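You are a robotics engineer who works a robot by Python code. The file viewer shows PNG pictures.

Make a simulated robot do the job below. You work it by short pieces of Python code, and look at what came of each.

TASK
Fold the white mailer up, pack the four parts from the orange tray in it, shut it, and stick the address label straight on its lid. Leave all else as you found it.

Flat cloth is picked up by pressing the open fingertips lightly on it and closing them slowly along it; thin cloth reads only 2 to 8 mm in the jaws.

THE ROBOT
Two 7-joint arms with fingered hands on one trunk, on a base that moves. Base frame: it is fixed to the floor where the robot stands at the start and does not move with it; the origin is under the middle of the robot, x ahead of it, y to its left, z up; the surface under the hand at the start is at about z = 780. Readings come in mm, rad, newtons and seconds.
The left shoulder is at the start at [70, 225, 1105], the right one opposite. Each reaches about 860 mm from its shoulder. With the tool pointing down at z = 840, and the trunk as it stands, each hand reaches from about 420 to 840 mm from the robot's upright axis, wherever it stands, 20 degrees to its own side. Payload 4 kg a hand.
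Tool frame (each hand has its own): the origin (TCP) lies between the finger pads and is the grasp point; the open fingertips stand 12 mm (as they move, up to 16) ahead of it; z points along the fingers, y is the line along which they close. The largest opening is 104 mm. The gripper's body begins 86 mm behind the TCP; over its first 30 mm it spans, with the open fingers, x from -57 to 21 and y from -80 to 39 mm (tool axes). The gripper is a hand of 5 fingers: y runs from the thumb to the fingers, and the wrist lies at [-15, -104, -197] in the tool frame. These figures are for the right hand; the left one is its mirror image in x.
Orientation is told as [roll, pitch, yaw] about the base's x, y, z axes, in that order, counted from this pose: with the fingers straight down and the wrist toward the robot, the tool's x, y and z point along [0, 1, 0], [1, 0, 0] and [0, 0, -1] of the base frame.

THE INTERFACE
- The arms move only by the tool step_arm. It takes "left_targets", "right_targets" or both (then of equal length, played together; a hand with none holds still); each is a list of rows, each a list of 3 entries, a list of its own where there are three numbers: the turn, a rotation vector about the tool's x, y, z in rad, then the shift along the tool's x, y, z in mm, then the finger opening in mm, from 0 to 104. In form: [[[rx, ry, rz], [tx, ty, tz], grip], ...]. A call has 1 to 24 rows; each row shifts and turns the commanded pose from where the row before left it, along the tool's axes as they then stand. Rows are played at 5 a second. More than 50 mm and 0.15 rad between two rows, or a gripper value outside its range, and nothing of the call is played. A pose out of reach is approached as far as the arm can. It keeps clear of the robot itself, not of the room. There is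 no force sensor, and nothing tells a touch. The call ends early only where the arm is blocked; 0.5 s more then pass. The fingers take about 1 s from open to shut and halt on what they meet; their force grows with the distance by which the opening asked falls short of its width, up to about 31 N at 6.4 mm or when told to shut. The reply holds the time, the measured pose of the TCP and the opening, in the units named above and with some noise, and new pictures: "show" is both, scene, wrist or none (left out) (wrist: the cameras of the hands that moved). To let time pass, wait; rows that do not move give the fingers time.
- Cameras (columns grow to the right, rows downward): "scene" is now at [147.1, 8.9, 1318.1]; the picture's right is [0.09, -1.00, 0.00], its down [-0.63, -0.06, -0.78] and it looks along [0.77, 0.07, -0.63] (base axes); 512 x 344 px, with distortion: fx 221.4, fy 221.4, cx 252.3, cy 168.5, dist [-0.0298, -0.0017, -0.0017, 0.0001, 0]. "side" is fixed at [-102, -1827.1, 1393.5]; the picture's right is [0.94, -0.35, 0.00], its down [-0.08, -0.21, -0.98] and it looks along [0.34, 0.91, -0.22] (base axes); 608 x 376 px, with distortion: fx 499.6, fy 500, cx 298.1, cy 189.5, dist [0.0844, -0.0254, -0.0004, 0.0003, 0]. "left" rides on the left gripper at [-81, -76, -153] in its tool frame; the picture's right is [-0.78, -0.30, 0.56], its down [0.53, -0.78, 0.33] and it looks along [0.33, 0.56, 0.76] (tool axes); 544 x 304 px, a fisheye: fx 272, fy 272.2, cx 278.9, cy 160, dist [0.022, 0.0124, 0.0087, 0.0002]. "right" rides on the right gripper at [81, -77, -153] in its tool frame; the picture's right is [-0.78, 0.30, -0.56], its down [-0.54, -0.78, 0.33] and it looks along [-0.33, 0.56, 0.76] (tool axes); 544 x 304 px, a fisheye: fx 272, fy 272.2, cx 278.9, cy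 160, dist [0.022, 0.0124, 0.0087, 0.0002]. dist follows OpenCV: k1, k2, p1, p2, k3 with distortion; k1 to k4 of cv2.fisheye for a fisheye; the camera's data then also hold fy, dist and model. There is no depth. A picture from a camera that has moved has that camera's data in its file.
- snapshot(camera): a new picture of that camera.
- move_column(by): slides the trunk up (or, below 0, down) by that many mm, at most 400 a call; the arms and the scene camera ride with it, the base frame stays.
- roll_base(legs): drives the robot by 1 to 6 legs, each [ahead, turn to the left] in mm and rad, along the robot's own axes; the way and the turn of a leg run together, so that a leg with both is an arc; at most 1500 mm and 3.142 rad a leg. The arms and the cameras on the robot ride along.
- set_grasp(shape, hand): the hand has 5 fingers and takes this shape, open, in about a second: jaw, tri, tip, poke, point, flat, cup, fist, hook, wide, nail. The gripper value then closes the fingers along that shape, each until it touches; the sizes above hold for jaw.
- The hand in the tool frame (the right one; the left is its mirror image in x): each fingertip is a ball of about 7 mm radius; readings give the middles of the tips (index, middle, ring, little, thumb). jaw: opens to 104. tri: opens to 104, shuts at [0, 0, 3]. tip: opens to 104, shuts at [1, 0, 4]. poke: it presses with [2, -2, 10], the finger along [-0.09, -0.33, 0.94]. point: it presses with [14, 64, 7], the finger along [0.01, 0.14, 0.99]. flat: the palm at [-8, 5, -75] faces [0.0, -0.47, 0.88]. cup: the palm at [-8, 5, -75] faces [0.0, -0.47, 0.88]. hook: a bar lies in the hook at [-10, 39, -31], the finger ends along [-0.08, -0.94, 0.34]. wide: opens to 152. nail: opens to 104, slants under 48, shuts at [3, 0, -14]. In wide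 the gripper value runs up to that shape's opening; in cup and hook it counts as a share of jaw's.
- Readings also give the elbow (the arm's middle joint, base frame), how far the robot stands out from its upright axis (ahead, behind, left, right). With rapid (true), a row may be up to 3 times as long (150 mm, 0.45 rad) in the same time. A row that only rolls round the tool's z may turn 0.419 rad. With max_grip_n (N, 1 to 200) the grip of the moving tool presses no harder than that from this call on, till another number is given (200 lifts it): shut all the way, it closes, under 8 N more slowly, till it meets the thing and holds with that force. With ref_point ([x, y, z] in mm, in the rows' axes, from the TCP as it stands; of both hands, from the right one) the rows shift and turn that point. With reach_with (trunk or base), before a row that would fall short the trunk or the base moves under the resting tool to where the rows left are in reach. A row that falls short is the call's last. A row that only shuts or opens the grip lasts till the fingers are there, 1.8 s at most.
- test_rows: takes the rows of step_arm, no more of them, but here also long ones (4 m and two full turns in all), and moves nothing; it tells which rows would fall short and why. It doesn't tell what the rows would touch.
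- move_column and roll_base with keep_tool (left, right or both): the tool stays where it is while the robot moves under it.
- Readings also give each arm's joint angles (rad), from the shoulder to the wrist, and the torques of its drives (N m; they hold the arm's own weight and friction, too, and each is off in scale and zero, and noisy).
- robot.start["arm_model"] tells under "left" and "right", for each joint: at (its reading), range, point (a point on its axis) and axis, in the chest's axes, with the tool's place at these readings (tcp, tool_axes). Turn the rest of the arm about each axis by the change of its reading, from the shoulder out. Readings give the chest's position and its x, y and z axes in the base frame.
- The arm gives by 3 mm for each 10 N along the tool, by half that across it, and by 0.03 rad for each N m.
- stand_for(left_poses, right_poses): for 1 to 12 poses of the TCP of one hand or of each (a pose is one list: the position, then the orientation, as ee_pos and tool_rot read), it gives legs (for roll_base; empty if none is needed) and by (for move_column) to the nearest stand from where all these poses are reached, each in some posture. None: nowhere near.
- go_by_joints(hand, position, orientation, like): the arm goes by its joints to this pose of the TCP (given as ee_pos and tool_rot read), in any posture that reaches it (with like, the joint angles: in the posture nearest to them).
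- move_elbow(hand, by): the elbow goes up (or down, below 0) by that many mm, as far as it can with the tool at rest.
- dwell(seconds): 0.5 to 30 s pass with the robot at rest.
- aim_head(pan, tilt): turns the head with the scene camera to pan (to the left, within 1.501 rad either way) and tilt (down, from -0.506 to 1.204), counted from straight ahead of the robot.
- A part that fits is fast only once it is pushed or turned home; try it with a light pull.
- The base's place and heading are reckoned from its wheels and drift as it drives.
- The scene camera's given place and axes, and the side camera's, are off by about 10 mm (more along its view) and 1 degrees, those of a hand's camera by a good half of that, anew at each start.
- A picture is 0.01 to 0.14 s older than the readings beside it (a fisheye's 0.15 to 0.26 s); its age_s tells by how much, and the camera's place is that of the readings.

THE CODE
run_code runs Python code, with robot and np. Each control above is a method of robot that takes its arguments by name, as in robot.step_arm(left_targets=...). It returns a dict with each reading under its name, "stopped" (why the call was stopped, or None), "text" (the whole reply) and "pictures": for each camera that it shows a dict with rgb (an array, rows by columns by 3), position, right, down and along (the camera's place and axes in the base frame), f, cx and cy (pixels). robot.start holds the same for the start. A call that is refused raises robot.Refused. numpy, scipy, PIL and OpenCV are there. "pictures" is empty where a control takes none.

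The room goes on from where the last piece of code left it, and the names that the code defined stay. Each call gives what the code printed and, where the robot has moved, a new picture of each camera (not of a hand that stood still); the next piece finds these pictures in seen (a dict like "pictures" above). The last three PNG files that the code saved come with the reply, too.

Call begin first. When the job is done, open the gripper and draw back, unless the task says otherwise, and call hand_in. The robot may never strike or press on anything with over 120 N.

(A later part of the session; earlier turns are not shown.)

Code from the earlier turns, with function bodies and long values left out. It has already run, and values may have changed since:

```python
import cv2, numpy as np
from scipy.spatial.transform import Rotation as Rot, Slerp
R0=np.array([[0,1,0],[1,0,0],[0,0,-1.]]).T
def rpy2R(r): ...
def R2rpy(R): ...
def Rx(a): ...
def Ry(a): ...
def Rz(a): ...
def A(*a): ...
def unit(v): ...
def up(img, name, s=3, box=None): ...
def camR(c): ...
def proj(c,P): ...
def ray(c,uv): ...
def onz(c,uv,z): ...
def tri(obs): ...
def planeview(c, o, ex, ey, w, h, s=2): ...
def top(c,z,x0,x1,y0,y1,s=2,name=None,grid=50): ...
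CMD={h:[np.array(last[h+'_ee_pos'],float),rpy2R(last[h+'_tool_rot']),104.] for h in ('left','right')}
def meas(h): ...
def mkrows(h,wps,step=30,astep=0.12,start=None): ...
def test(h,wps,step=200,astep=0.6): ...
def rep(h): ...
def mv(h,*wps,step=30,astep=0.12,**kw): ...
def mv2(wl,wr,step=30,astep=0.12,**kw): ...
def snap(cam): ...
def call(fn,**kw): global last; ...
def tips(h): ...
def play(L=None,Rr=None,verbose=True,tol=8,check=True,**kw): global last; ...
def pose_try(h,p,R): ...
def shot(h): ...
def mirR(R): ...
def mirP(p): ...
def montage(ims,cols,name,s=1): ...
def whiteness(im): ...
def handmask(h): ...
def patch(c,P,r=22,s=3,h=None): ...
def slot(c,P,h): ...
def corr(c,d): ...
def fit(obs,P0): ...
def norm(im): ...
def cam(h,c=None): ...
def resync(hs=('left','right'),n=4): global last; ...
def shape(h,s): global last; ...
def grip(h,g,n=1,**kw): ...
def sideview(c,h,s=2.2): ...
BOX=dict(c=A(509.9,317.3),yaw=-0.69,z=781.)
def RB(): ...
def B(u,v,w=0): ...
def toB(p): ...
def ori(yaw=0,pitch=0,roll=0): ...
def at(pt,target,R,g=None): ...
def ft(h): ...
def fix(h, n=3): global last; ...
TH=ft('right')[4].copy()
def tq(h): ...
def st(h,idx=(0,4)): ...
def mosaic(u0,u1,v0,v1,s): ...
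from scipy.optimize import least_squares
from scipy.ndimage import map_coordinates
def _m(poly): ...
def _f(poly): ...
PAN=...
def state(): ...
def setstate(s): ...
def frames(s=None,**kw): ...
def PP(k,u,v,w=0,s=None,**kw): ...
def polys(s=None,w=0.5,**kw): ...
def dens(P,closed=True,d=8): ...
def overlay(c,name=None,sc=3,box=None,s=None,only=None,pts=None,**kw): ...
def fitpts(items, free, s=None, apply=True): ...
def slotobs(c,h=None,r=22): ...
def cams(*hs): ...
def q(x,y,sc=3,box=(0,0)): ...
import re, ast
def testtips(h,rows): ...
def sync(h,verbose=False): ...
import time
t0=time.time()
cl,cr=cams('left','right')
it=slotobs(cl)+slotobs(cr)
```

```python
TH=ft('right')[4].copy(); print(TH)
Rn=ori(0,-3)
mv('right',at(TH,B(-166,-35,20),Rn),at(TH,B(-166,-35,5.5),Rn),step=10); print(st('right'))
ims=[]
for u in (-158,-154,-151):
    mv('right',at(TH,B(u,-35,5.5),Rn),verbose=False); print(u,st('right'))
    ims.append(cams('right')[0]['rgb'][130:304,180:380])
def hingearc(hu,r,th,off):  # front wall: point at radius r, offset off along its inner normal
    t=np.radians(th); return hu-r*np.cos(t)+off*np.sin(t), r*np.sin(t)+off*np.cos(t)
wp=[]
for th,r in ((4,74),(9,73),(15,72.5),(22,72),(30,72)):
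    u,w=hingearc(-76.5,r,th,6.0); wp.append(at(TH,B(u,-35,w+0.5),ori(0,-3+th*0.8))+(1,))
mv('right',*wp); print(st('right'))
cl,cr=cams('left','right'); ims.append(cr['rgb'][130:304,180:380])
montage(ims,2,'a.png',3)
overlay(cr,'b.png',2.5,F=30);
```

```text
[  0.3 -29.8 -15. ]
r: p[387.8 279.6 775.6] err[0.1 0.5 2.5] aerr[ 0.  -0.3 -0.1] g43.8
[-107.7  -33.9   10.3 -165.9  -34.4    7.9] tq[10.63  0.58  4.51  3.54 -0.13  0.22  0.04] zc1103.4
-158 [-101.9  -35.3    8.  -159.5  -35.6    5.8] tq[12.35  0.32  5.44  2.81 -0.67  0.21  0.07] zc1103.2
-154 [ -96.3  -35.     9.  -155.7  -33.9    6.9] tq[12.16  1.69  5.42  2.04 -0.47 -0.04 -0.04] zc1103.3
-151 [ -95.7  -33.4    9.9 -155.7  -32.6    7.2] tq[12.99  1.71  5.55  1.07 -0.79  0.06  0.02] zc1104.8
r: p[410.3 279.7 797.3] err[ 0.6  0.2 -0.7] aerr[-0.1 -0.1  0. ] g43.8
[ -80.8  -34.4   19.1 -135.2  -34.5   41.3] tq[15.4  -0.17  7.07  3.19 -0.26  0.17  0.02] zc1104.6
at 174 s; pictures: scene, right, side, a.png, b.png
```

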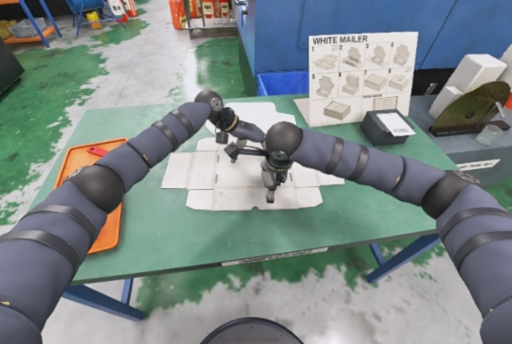

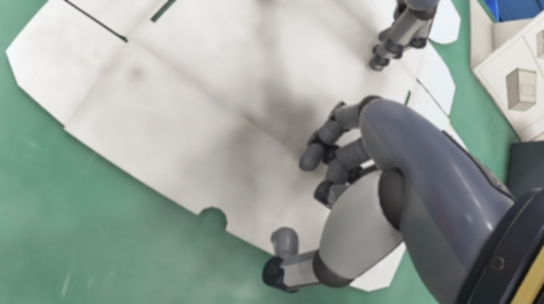

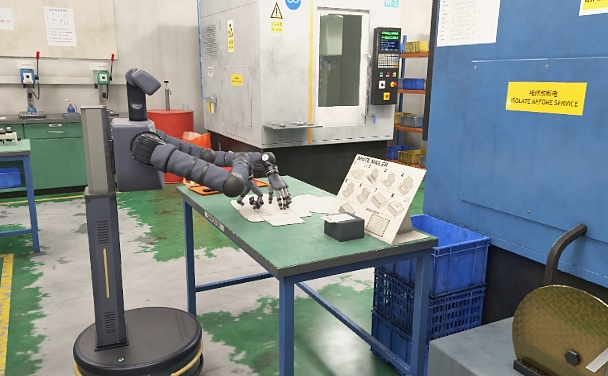

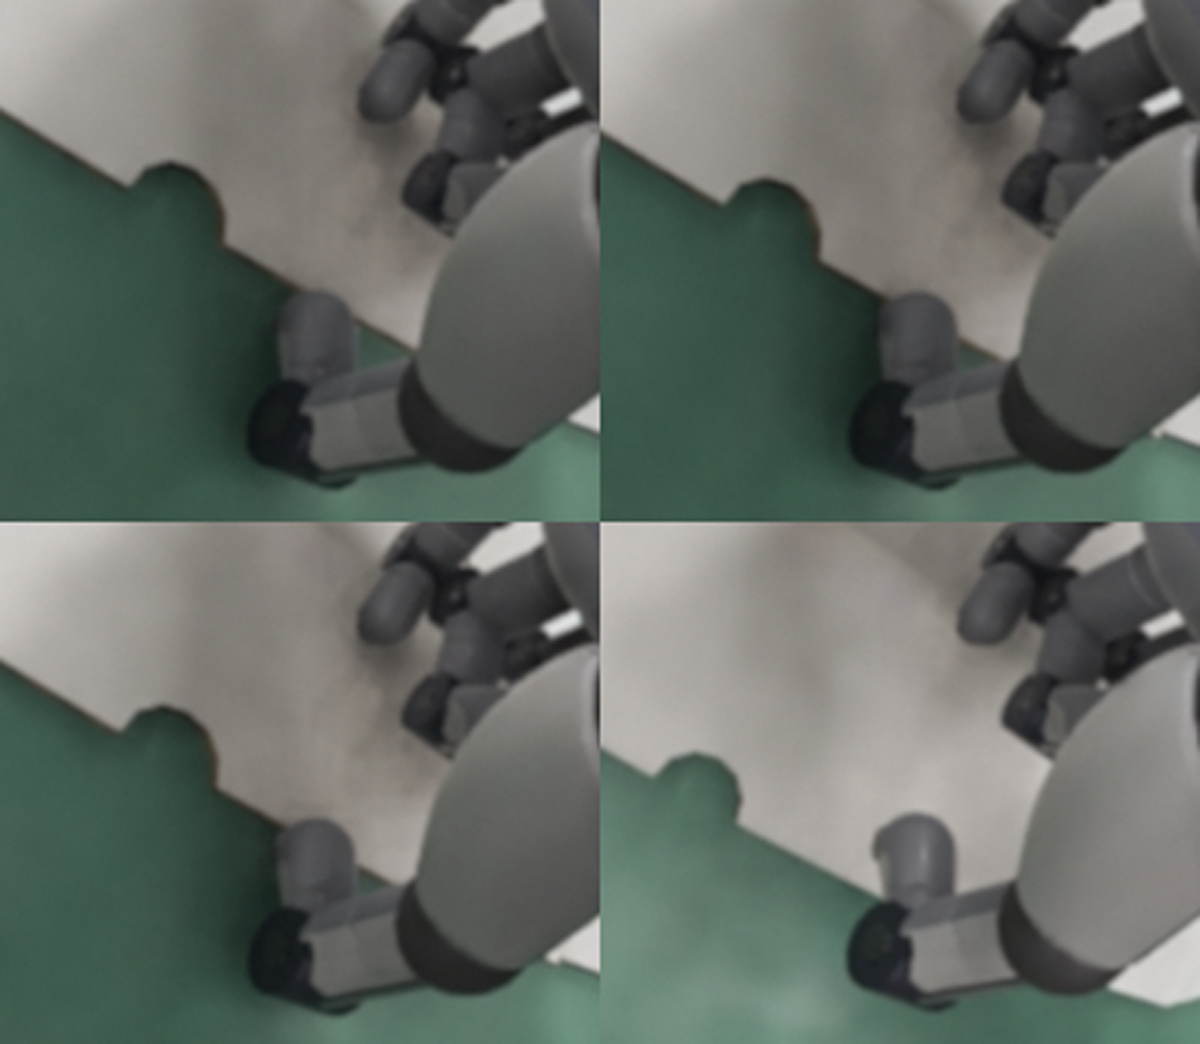

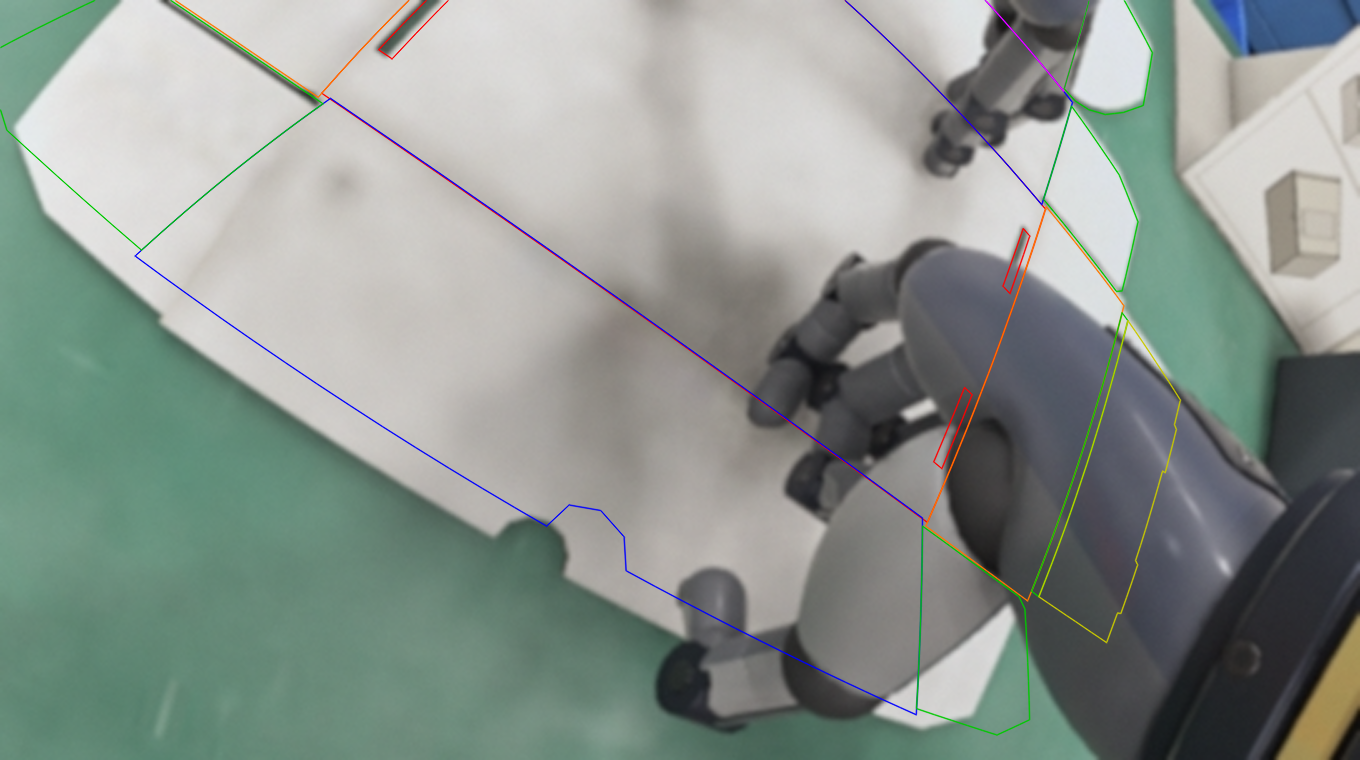

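```python
lib5=r'''
from matplotlib.path import Path as _Path
'''
lib5=r'''
def _hinge_edges():
    E=[]
    for k,(par,hp,d,poly) in PAN.items():
        if k=='base': continue
        n=len(poly)
        area=sum(poly[i][0]*poly[(i+1)%n][1]-poly[(i+1)%n][0]*poly[i][1] for i in range(n))
        for i in range(n):
            a,b=A(*poly[i]),A(*poly[(i+1)%n]); L=np.linalg.norm(b-a)
            if L<9: continue
            hs=[(hp,d)]+[(PAN[j][1],PAN[j][2]) for j in PAN if PAN[j][0]==k]
            if any(abs((a-A(*p_))@A(*d_))<.01 and abs((b-A(*p_))@A(*d_))<.01 for p_,d_ in hs): continue
            m=max(1,int(L/9)); t=(b-a)/L; no=A(t[1],-t[0])*np.sign(area)
            for j in range(m): E.append((k,a+(b-a)*(j+.5)/m,t,no))
    return E
EDG=_hinge_edges()
def whitemap(c):
    im=c['rgb'].astype(np.float32); mx=im.max(2); mn=im.min(2); sat=(mx-mn)/(mx+1)
    return im[...,0], sat
def occluded(c,P,T,own):
    occ=np.zeros(len(P),bool); o=c['position']
    for k in PAN:
        R,t=T[k]; ol=(o-t)@R; Pl=(P-t)@R; dz=Pl[:,2]-ol[2]
        s=-ol[2]/np.where(np.abs(dz)<1e-9,1e-9,dz); X=ol[:2]+(Pl[:,:2]-ol[:2])*s[:,None]
        cand=np.where((s>0)&(s<0.985)&(own!=k))[0]; poly=np.array(PAN[k][3],np.float32)
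        for i in cand:
            if cv2.pointPolygonTest(poly,(float(X[i,0]),float(X[i,1])),True)>-2: occ[i]=True
    return occ
def edgefit(cs,free,s=None,apply=True,rs=(8,5,3,2.5),only=None,verbose=True):
    s=dict(s or state()); E=[e for e in EDG if only is None or e[0] in only]
    own=np.array([e[0] for e in E]); Q=np.array([[*e[1],.3] for e in E]); Tn=np.array([[*e[2],0] for e in E]); No=np.array([[*e[3],0] for e in E])
    def W(T,Q,vec=False):
        out=np.zeros_like(Q)
        for k in set(own):
            m=own==k; out[m]=Q[m]@T[k][0].T+(0 if vec else T[k][1])
        return out
    x00=np.array([s[k] for k in free]); maps=[whitemap(c) for c in cs]
    for r in rs:
        T=frames(s); P=W(T,Q); ob=[]
        for c,(g,sat) in zip(cs,maps):
            uv=proj(c,P); tv=proj(c,P+W(T,Tn,1))-uv; tv/=np.linalg.norm(tv,axis=1)[:,None]+1e-9; nv=np.stack([tv[:,1],-tv[:,0]],1)
            sg=np.sign(((proj(c,P+W(T,No,1))-uv)*nv).sum(1)); nv*=sg[:,None]
            H,Wd=g.shape; ok=(uv[:,0]>4)&(uv[:,0]<Wd-5)&(uv[:,1]>4)&(uv[:,1]<H-5)&((P-c['position'])@c['along']>10)&~occluded(c,P,T,own)
            ds=np.arange(-r-3,r+3.01,.25); S=uv[:,None]+nv[:,None]*ds[None,:,None]
            G=map_coordinates(g,[S[...,1],S[...,0]],order=1,mode='nearest'); Sa=map_coordinates(sat,[S[...,1],S[...,0]],order=1,mode='nearest')
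            GG=map_coordinates(c['rgb'][...,1].astype(np.float32)-g,[S[...,1],S[...,0]],order=1,mode='nearest')
            D=np.zeros_like(G); D[:,4:-4]=G[:,:-8]-G[:,8:]; D[:,:12]=0; D[:,-12:]=0
            j=np.argmax(D,1); ii=np.arange(len(j)); ji=np.clip(j-10,0,len(ds)-1); jo=np.clip(j+11,0,len(ds)-1)
            ok&=(D[ii,j]>22)&(G[ii,ji]>125)&(Sa[ii,ji]<.2)&(GG[ii,jo]>8)&(j>12)&(j<len(ds)-13)
            ob.append((c,np.where(ok)[0],(uv+nv*ds[j][:,None])[ok],nv[ok]))
        def res(x):
            P=W(frames(s,**dict(zip(free,x))),Q)
            return np.concatenate([((proj(c,P[i])-t)*n).sum(1) for c,i,t,n in ob if len(i)]+[(x-x00)*0.03])
        o_=least_squares(res,np.array([s[k] for k in free]),loss='cauchy',f_scale=max(1,r/4)); s.update(zip(free,o_.x))
    try: sd=np.sqrt(np.diag(np.linalg.inv(o_.jac.T@o_.jac)))
    except Exception: sd=np.zeros(len(free))
    if verbose: print(' '.join(f'{k}={s[k]:.1f}({e:.1f})' for k,e in zip(free,sd)),'n',[len(o[1]) for o in ob],'med',round(float(np.median(np.abs(o_.fun[:-len(free)]))),2))
    if apply: setstate(s)
    return s
'''
open('lib5.py','w').write(lib5); exec(lib5)
cs=cam('scene')
edgefit([cl,cr,cs],['x','y','yaw','F']);
overlay(cr,'b.png',2.5);
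```

```text
x=522.3(0.1) y=316.8(0.4) yaw=1.4(0.1) F=1.1(0.4) n [28, 73, 138] med 0.25
at 174 s; pictures: b.png
```

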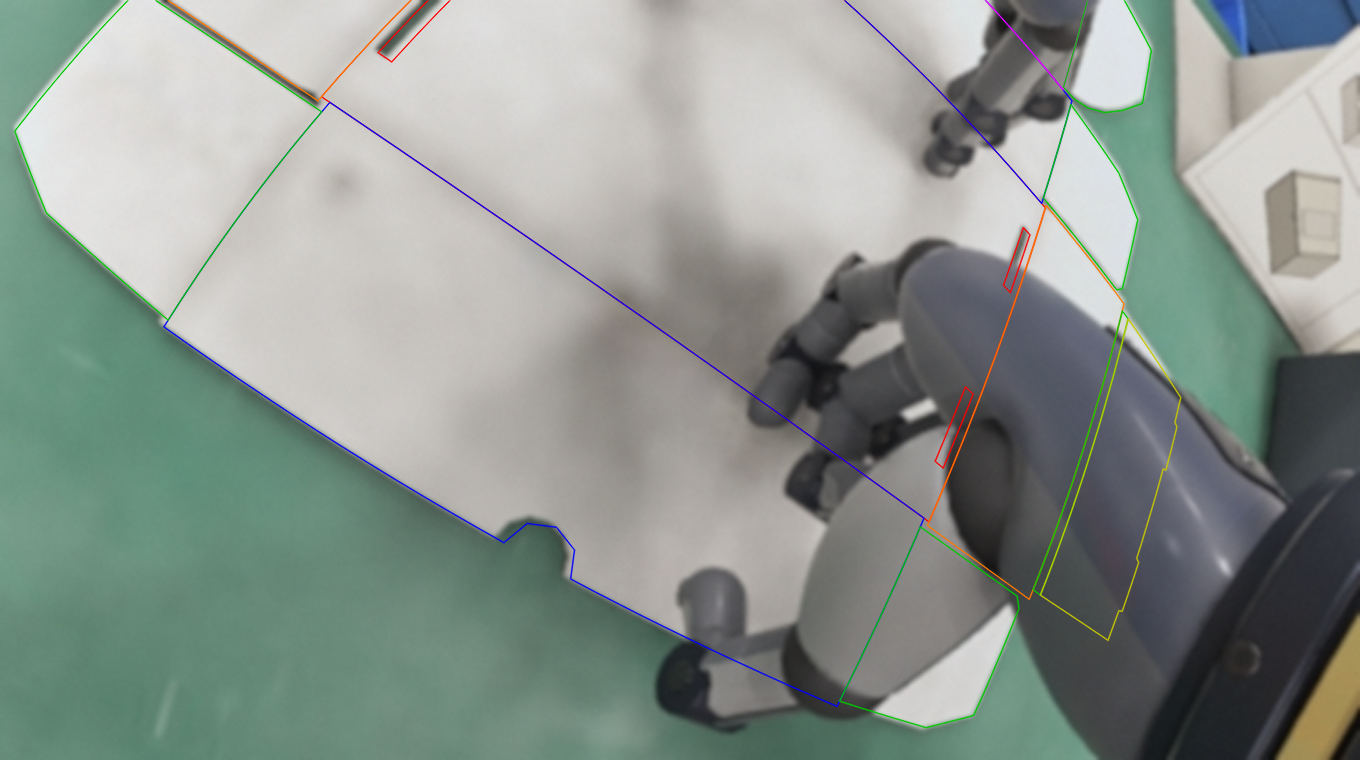

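```python
mv('right',(B(-150,-60,90),ori(0,0)),([400,30,960],R0))
cs,cr=cams('scene','right')
top(cs,781,130,450,-380,950,1.25,'a.png')
top(cr,781,130,450,-100,500,2.5,'b.png')
def rigid(h,old,new,n=None):
    # waypoint that carries hand h along with the box from pose old to pose new (x,y,yaw)
    Rr=Rz(new[2]-old[2]); p=A(new[0],new[1],0)+Rr@(CMD[h][0]-A(old[0],old[1],0))
    return (p,Rr@CMD[h][1],None)+((n,) if n else ())
old=(*BOX['c'],BOX['yaw'])
print(test('left',[rigid('left',old,(310,290,8))],step=30))
```

```text
r: p[399.2  27.6 960.7] err[-0.8 -2.4  0.7] aerr[ 0.1 -0.3  0. ] g44.1
every row is in reach
left fingertips at the last pose, as now bent (base frame): [[356.0, 243.0, 785.0], [373.0, 247.0, 784.0], [389.0, 251.0, 788.0], [402.0, 259.0, 807.0], [326.0, 357.0, 786.0]]
at 178 s; pictures: scene, right, side, a.png, b.png
```

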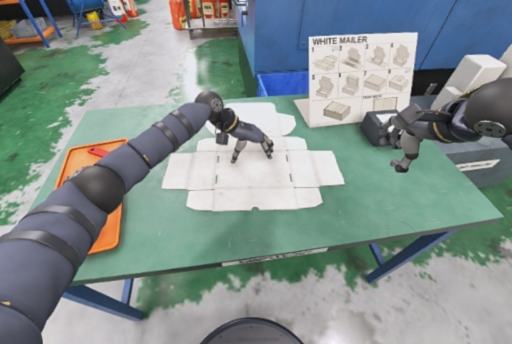

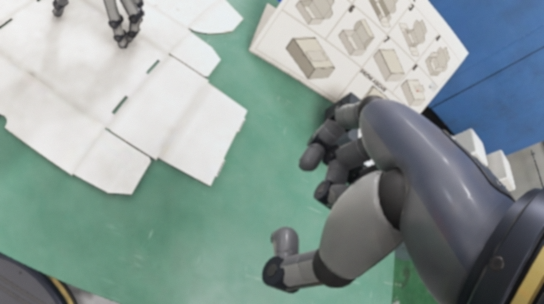

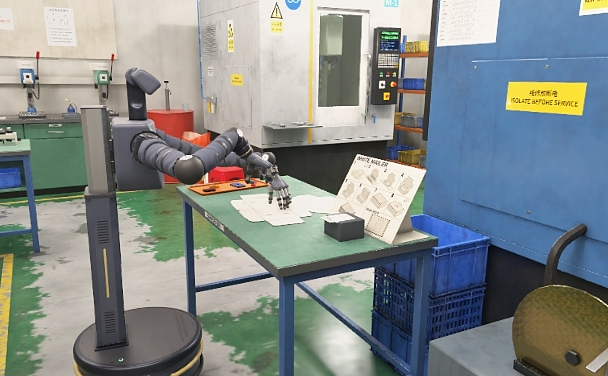

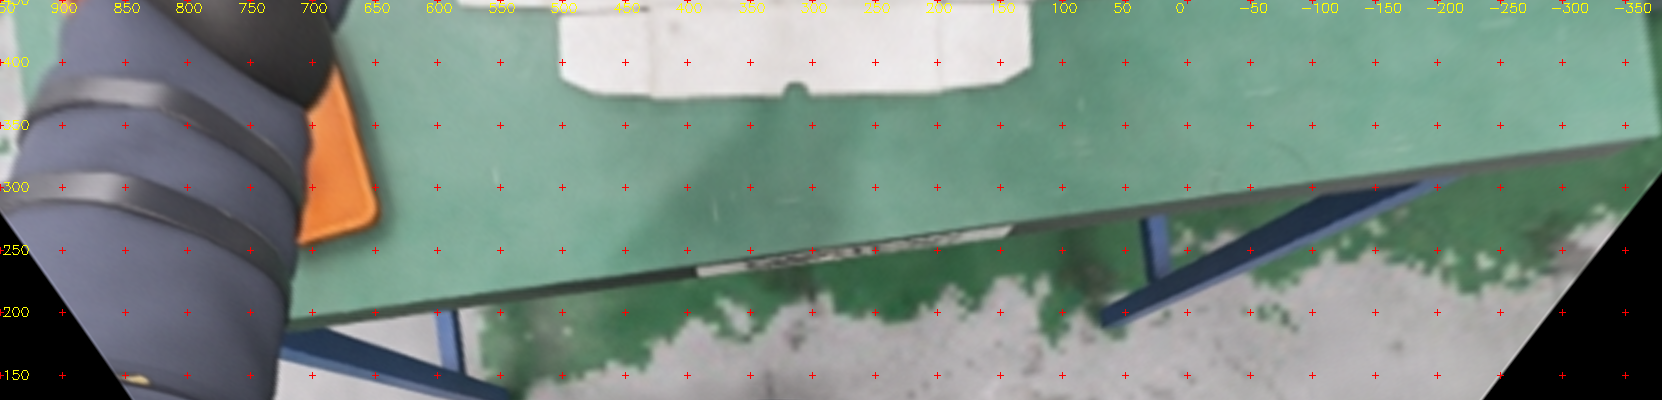

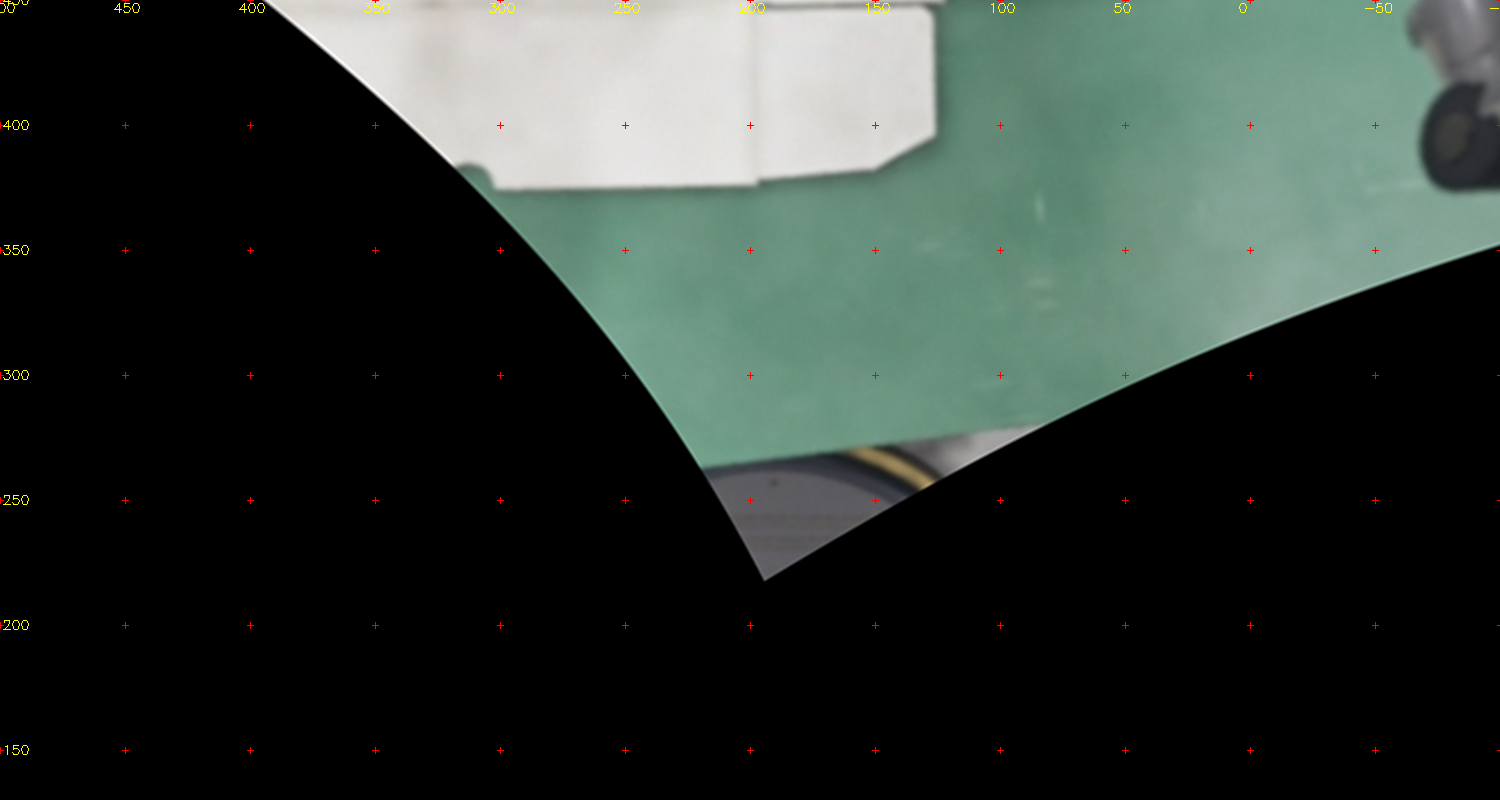

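```python
def drag(h,new,step=15):
    old=(*BOX['c'],BOX['yaw']); mv(h,rigid(h,old,new),step=step,tol=12)
    BOX['c']=A(*new[:2]); BOX['yaw']=new[2]
drag('left',(430,300,5))
cs,cr,cl=cams('scene','right','left')
edgefit([cl,cr,cs],['x','y','yaw'],rs=(14,8,5,3,2.5));
overlay(cs,'a.png',3,box=(100,80,420,300));
```

```text
l: p[467.3 306.5 792.9] err[ 2.7 -1.5  4.9] aerr[-1.  -0.7  0.3] g96.6
x=459.4(0.9) y=314.1(0.8) yaw=3.2(0.3) n [9, 10, 27] med 0.54
at 180 s; pictures: scene, left, side, a.png
```

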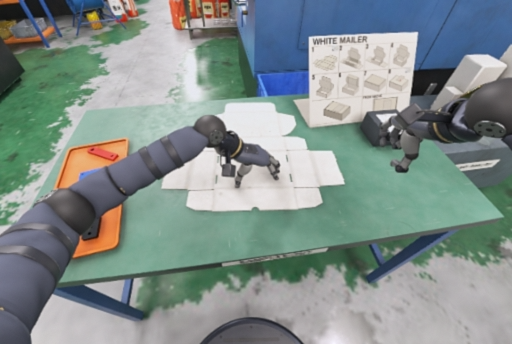

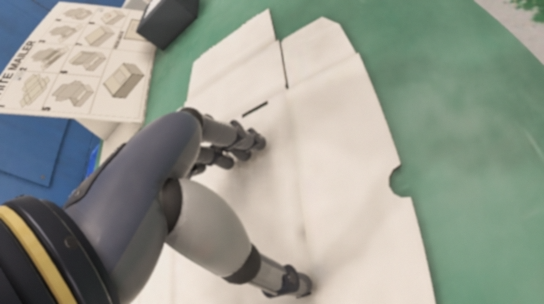

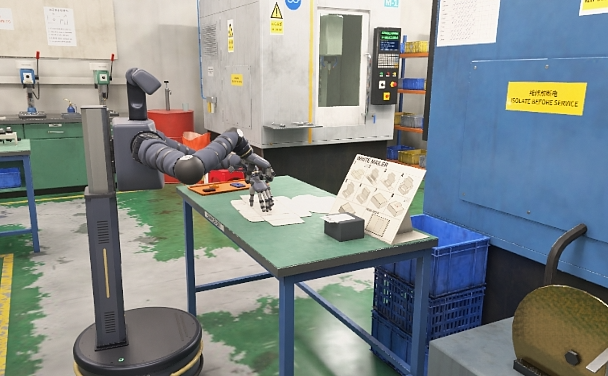

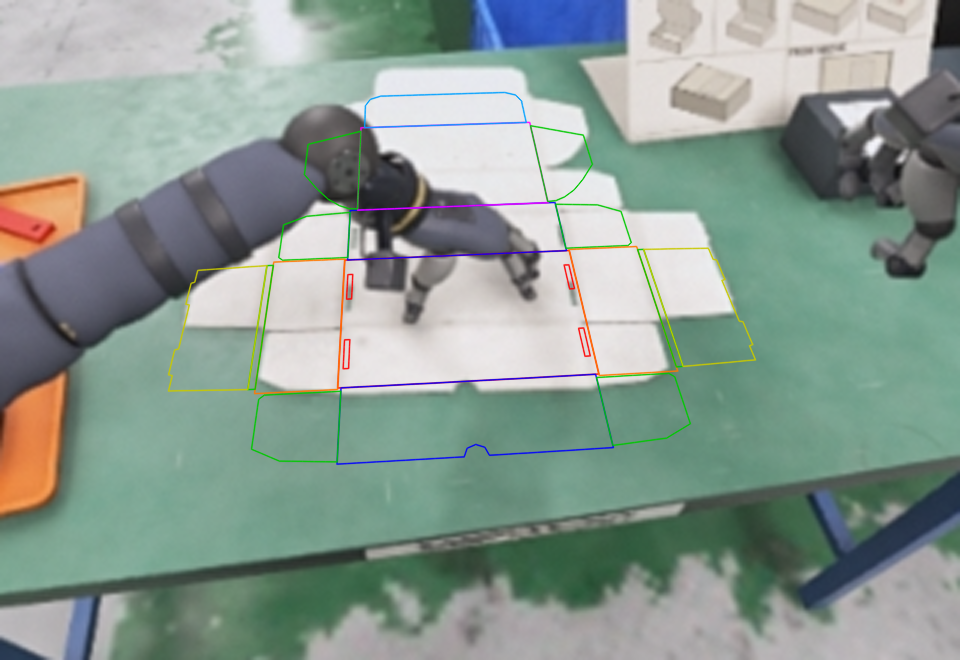

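```python
BOX['c']=A(522.3,316.8); BOX['yaw']=1.4
mv('left',(CMD['left'][0]+A(0,0,70),))
shape('left','flat')
MID=ft('left')[1].copy(); print(ft('left'))
Rf=ori(-30,-15)
mv('left',at(MID,B(70,-10,60),Rf),at(MID,B(70,-10,15),Rf))
mv('left',at(MID,B(70,-10,5),Rf),step=4); print(st('left',(0,1,2,3,4)))
cs,cr,cl=cams('scene','right','left')
edgefit([cl,cr,cs],['x','y','yaw']);
old=(*BOX['c'],BOX['yaw'])
mv('left',rigid('left',old,(old[0]-20,old[1],old[2])),step=7); print(st('left',(0,1,2,3,4)))
cs,cr,cl=cams('scene','right','left')
overlay(cs,'a.png',3,box=(100,80,420,300));
```

```text
l: p[463.5 307.9 858.7] err[-1.1 -0.1  0.7] aerr[-0.  -0.1 -0. ] g99.1
[[-10.1  91.9 -18.8]
 [ 11.4 103.3 -15.8]
 [ 32.4  91.7 -16.8]
 [ 53.2  70.1 -28.7]
 [-48.1  51.4 -44.4]]
l: p[502.5 345.8 752.5] err[-0.6  1.5 -1.5] aerr[ 0.1  0.1 -0. ] g0.0
l: p[504.6 344.8 742.6] err[ 1.5  0.5 -1.4] aerr[ 0. -0. -0.] g0.0
[ 51.5 -24.4   7.7  72.8 -10.9   8.3  76.   11.5   9.7  64.3  44.2  12.5   0.7 -26.6  21.5] tq[15.44  0.55  6.19  4.9  -0.36  0.64 -0.01] zc1104.9
x=521.8(0.1) y=315.4(0.3) yaw=1.4(0.1) n [47, 82, 185] med 0.25
l: p[483.3 344.3 744. ] err[ 0.2 -0.  -0. ] aerr[ 0. -0. -0.] g96.1
[ 29.8 -23.7  10.9  52.   -8.9   8.3  55.2  12.8  11.1  43.5  45.6  13.9 -20.1 -25.2  22.9] tq[13.77  1.    5.9   5.79 -0.5   0.68  0.09] zc1104.9
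at 192 s; pictures: scene, left, side, a.png
```

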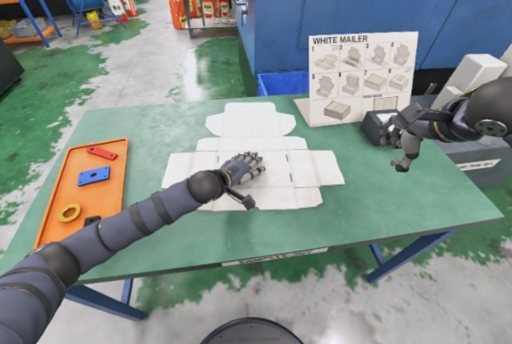

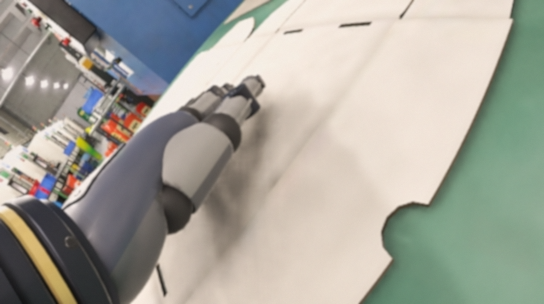

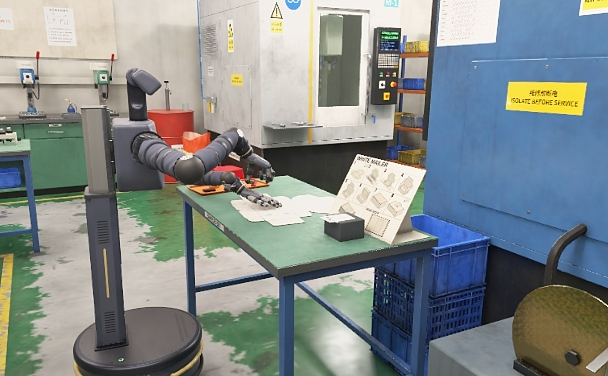

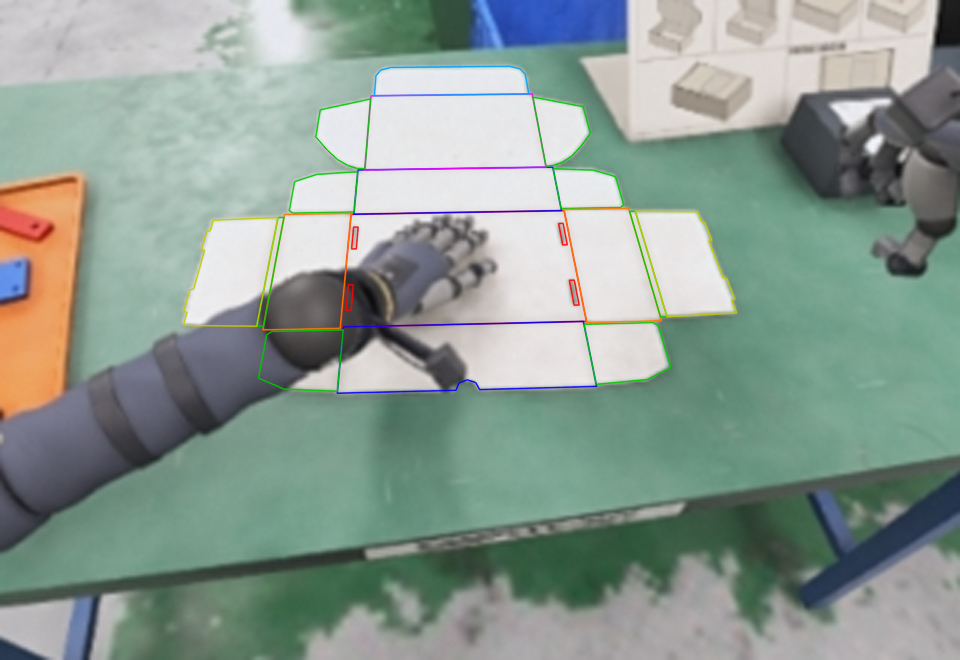

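```python
Rf=ori(-30,-8)
mv('left',at(MID,B(70,-10,20),Rf)); print(st('left',(0,1,2,3,4)))
for w in (5,0,-4):
    mv('left',at(MID,B(70,-10,w),Rf),step=4,tol=12); print(st('left',(0,1,2,3,4)))
old=(*BOX['c'],BOX['yaw'])
mv('left',rigid('left',old,(old[0]-20,old[1],old[2])),step=7,tol=12); print(st('left',(0,1,2,3,4)))
cs,cr,cl=cams('scene','right','left')
overlay(cs,'a.png',3,box=(100,80,420,300));
```

```text
l: p[498.8 345.8 770.9] err[ 0.1  0.8 -0.1] aerr[-0.1 -0.2 -0.2] g96.1
[ 49.6 -25.2  27.5  72.3 -11.4  24.6  75.1  11.2  27.2  63.8  42.5  34.8   1.1 -27.5  44.4] tq[15.75  0.58  7.18  4.52 -0.46  0.58  0.08] zc1104.9
l: p[498.6 344.1 755.8] err[-0.1 -0.9 -0.2] aerr[-0.2 -0.2 -0.1] g96.1
[ 49.4 -26.7  12.5  71.4 -11.7   9.8  74.8   9.8  12.1  63.4  42.4  18.3   1.  -29.   29.4] tq[15.99 -0.26  7.18  4.53 -0.46  0.79  0.02] zc1104.9
l: p[500.1 345.2 751.3] err[1.4 0.2 0.3] aerr[-0.2 -0.4 -0.2] g96.1
[ 50.7 -25.9   8.1  73.6 -13.6   6.4  76.2  10.5   7.9  64.8  43.2  14.    2.2 -28.1  24.9] tq[14.13  0.23  5.9   3.75 -0.41  0.45  0.03] zc1105.1
l: p[498.9 345.6 748.5] err[0.2 0.6 1.5] aerr[-0.5 -0.8 -0.3] g0.0
[ 50.2 -25.8   7.4  72.2 -11.6   6.1  74.7  11.    5.9  64.2  43.2  11.    0.6 -27.4  22.6] tq[13.06  0.94  4.53  2.74 -0.11 -0.15  0.03] zc1105.6
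l: p[481.8 344.7 750.2] err[ 3.1 -0.3  3.2] aerr[-0.5 -0.8 -0. ] g0.0
[ 33.9 -26.1   9.4  55.3 -11.6   7.9  57.3  12.8   9.   47.2  43.7  14.5 -16.3 -27.7  24.4] tq[10.67  1.84  3.79  3.94  0.45 -0.26 -0.04] zc1105.6
at 196 s; pictures: scene, left, side, a.png
```

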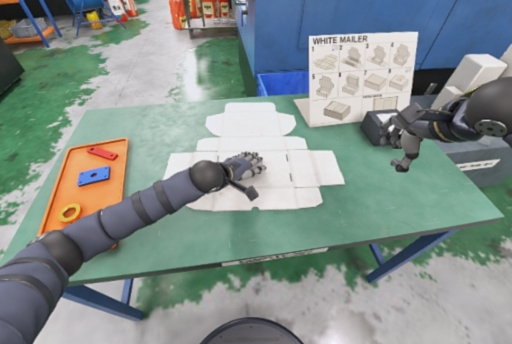

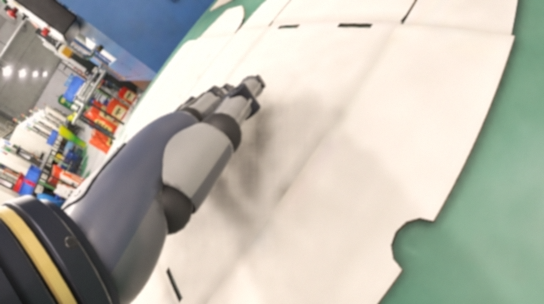

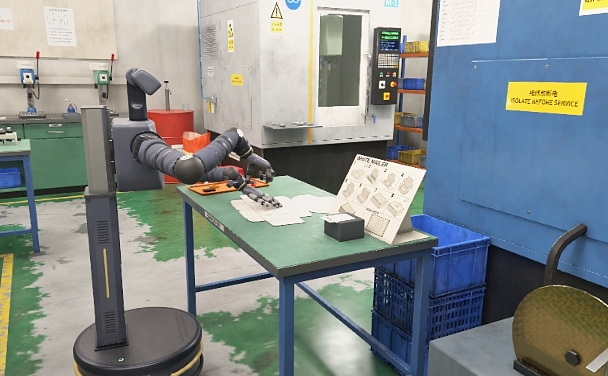

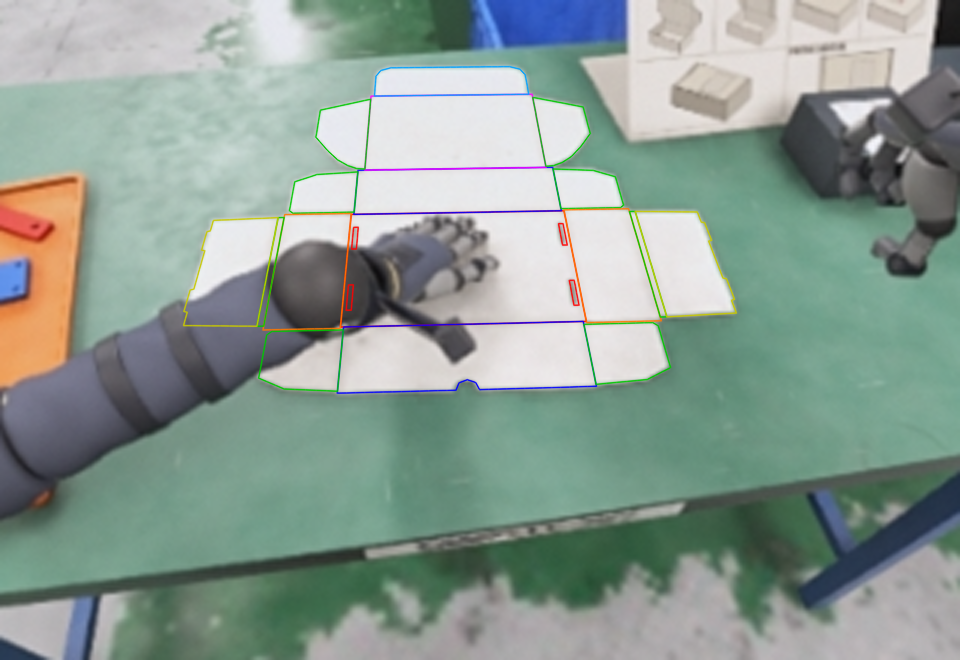

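```python
mv('left',(CMD['left'][0]+A(0,0,100),),tol=12)
shape('left','nail'); grip('left',44)
IXl=ft('left')[0].copy(); IXr=ft('right')[0].copy(); print(ft('left')[[0,4]],ft('right')[[0,4]])
Rl=ori(-8,5); Rr_=ori(8,5)
mv2([at(IXl,B(90,235,80),Rl)],[at(IXr,B(90,-235,80),Rr_)])
mv2([at(IXl,B(90,235,15),Rl),at(IXl,B(90,235,4),Rl)+(3,)],[at(IXr,B(90,-235,15),Rr_),at(IXr,B(90,-235,4),Rr_)+(3,)])
print(st('left')); print(st('right'))
mv2([at(IXl,B(58,235,4),Rl)],[at(IXr,B(58,-235,4),Rr_)],step=6,tol=12)
print(st('left')); print(st('right'))
cs,cr,cl=cams('scene','right','left')
overlay(cs,'a.png',3,box=(100,80,420,300));
```

```text
l: p[478.9 345.7 846. ] err[ 0.2  0.7 -1. ] aerr[ 0.   0.  -0.1] g0.0
[[ -1.   29.1 -14.4]
 [ -0.7 -30.6 -14.6]] [[  0.7  28.9 -14. ]
 [  0.6 -29.8 -15.4]]
l: p[575.1 557.3 849.1] err[-0.9  0.2 -0.1] aerr[-0.1 -0.  -0.2] g44.0 | r: p[588.8  77.3 849.8] err[0.6 0.2 0.2] aerr[ 0.2  0.1 -0.2] g44.1
l: p[576.5 557.3 774.7] err[0.5 0.2 1.5] aerr[-0.3 -0.3 -0.2] g43.8 | r: p[588.2  76.4 776.1] err[ 0.  -0.7  2.5] aerr[ 0.2  0.  -0.1] g44.1
[ 89.2 235.7   5.   31.6 244.   10.8] tq[15.08  3.54  5.77  3.31 -0.11  0.07  0.06] zc1105.3
[  90.  -235.8    6.5   32.2 -244.    13. ] tq[15.59  2.24  6.35  2.53 -0.2   0.37 -0.02] zc1105.3
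l: p[544.6 557.2 775.1] err[0.6 0.9 1.9] aerr[-0.2 -0.7 -0.2] g44.5 | r: p[557.7  78.1 776.3] err[1.5 1.8 2.7] aerr[ 0.3 -0.3 -0.2] g44.0
[ 59.1 235.7   6.2  -0.4 244.7  11. ] tq[11.91  4.27  4.11  2.67  0.09 -0.51  0.02] zc1105.2
[  59.5 -233.4    6.9    1.7 -241.5   13.1] tq[12.52  3.91  5.02  2.3   0.16 -0.21 -0.09] zc1105.2
at 207 s; pictures: scene, right, left, side, a.png
```

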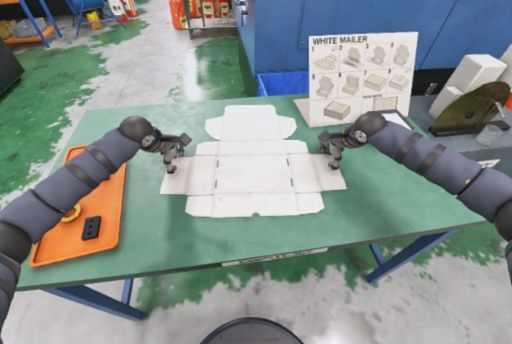

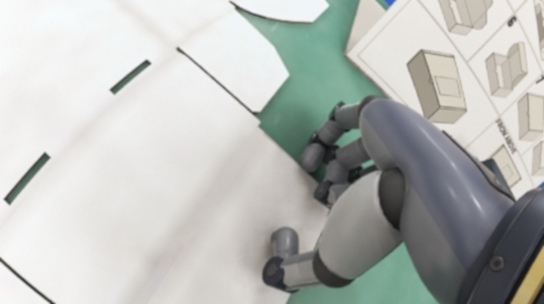

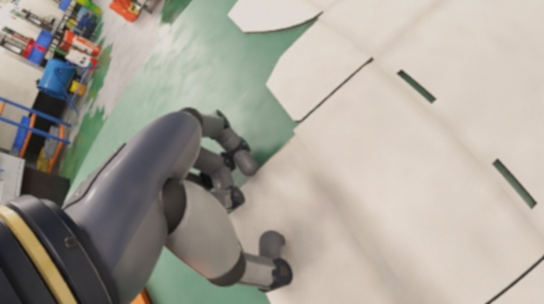

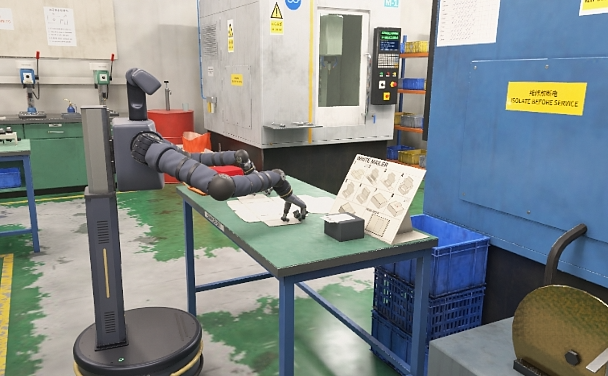

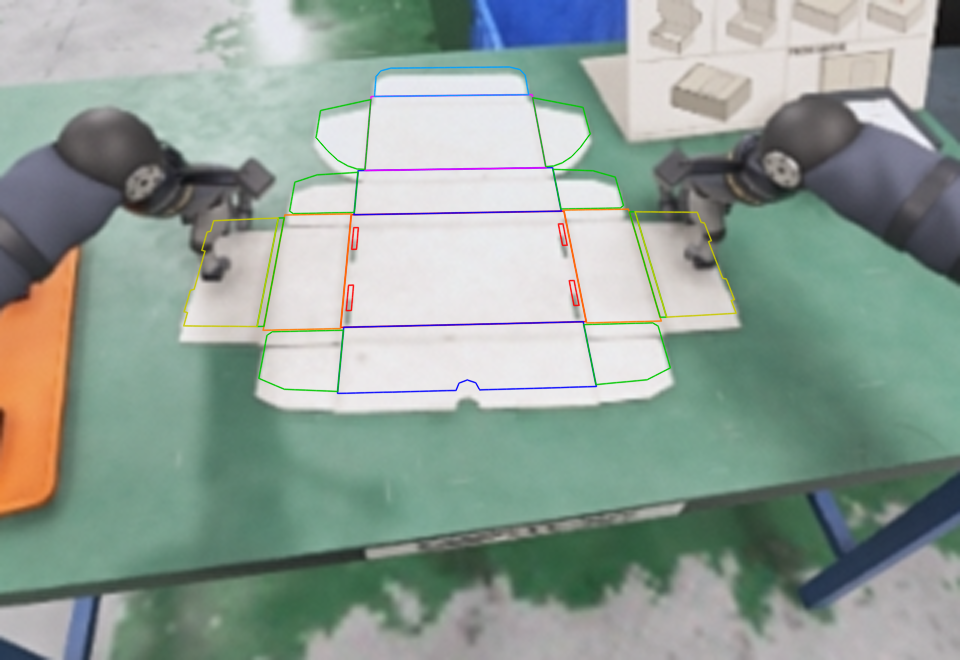

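```python
BOX['c']=BOX['c']-A(19,0.5)
edgefit([cl,cr,cs],['x','y','yaw']);
def drag2(new,n=None,step=14):
    old=(*BOX['c'],BOX['yaw']); n=n or int(np.hypot(new[0]-old[0],new[1]-old[1])/step)+2
    mv2([rigid('left',old,new,n)],[rigid('right',old,new,n)],tol=12)
    BOX['c']=A(*new[:2]); BOX['yaw']=new[2]
drag2((400,310,6))
cs,cr,cl=cams('scene','right','left')
edgefit([cl,cr,cs],['x','y','yaw']);
if abs(BOX['c'][0]-400)<6:
    drag2((290,297,7.7))
    cs,cr,cl=cams('scene','right','left')
    edgefit([cl,cr,cs],['x','y','yaw']);
overlay(cs,'a.png',3,box=(80,100,440,344));
```

```text
x=504.7(0.2) y=316.0(0.3) yaw=1.7(0.1) n [31, 30, 180] med 0.26
l: p[423.  553.6 774.8] err[2.  1.1 1.6] aerr[ 0.  -0.7 -0.2] g44.3 | r: p[470.8  74.7 776. ] err[ 1.2 -0.2  2.4] aerr[-0.1 -0.2 -0.2] g43.9
x=398.4(0.2) y=308.1(0.3) yaw=5.8(0.1) n [30, 30, 161] med 0.25
l: p[306.  542.8 776.4] err[1.4 0.8 3.2] aerr[-0.1 -0.9  0.2] g43.3 | r: p[369.2  66.3 775.2] err[0.4 0.  1.6] aerr[ 0.2 -0.1 -0.1] g43.6
x=291.0(0.2) y=296.6(0.2) yaw=7.7(0.1) n [32, 30, 139] med 0.25
at 212 s; pictures: scene, right, left, side, a.png
```

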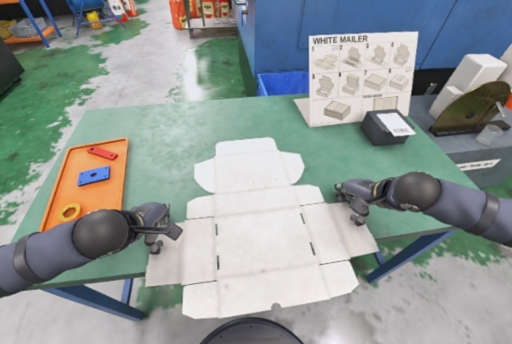

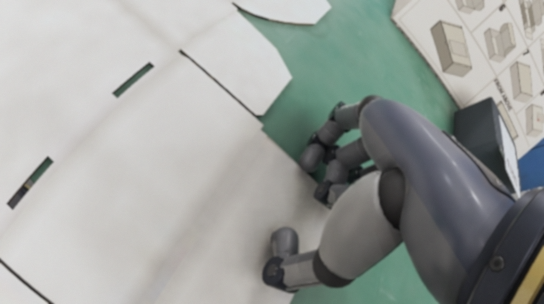

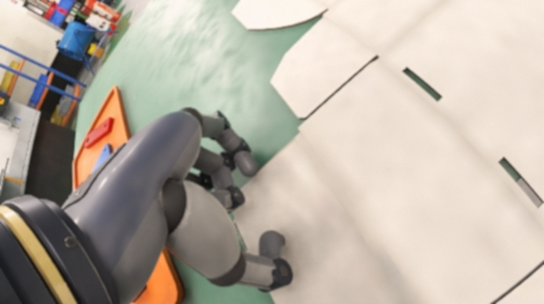

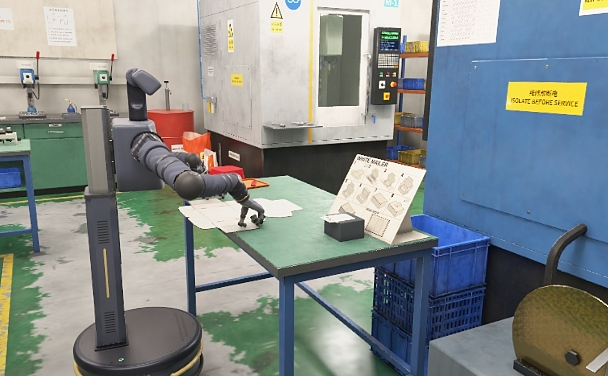

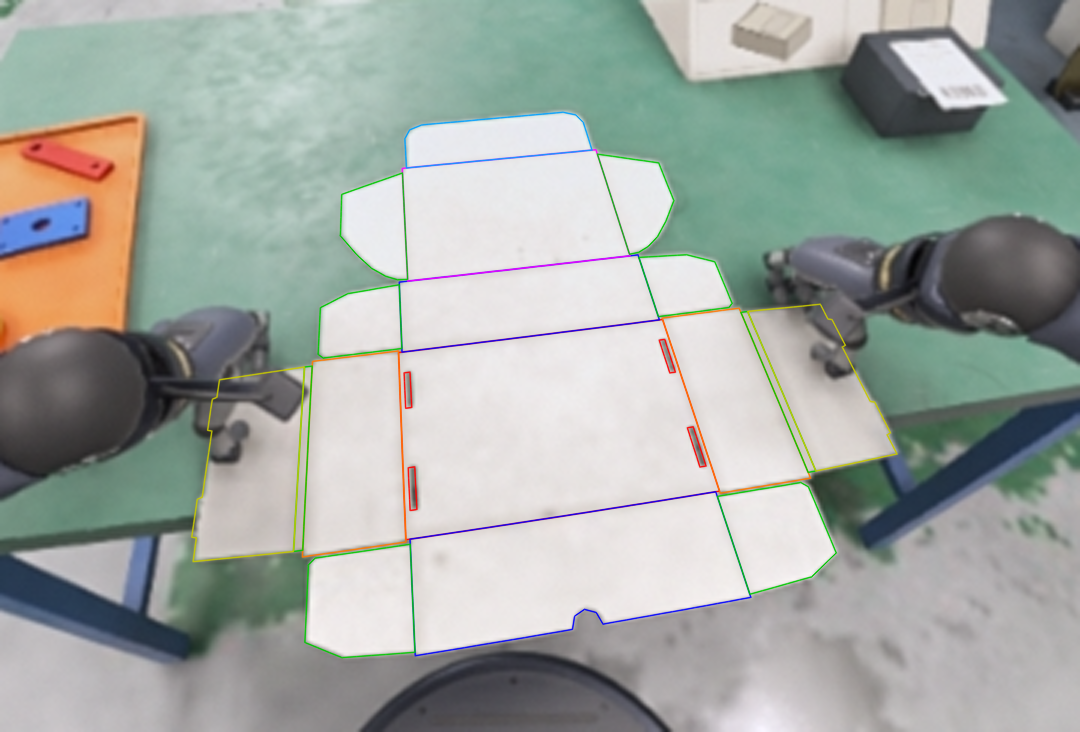

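```python
mv2([(CMD['left'][0]+A(10,0,40),),(B(130,230,200),ori(-10))],[(CMD['right'][0]+A(10,0,40),),(B(130,-230,200),ori(10))])
r=call('roll_base',legs=[[0,0.447],[-250,0],[0,-0.313]])
print(r['robot x, y, heading'])
sync('left');sync('right')
call('aim_head',pan=0,tilt=0.8)
cs,cr,cl=cams('scene','right','left')
edgefit([cl,cr,cs],['x','y','yaw'],rs=(12,8,5,3,2.5));
overlay(cs,'a.png',3,box=(80,60,440,304));
print(toB(CMD['left'][0]),toB(CMD['right'][0]))
```

```text
l: p[389.8 541.7 979.9] err[ 0.9 -0.3 -1.1] aerr[0.1 0.1 0.1] g43.9 | r: p[451.   85.8 978.9] err[ 0.2 -0.4 -2.1] aerr[0.  0.3 0.2] g44.3
[-297.5, 209.7, 0.143]
x=290.9(0.2) y=292.2(0.2) yaw=7.8(0.1) n [70, 86, 192] med 0.25
[-132.149  220.056  199.044] [ -70.026 -235.87   199.221]
at 220 s; pictures: scene, right, left, side, a.png
```

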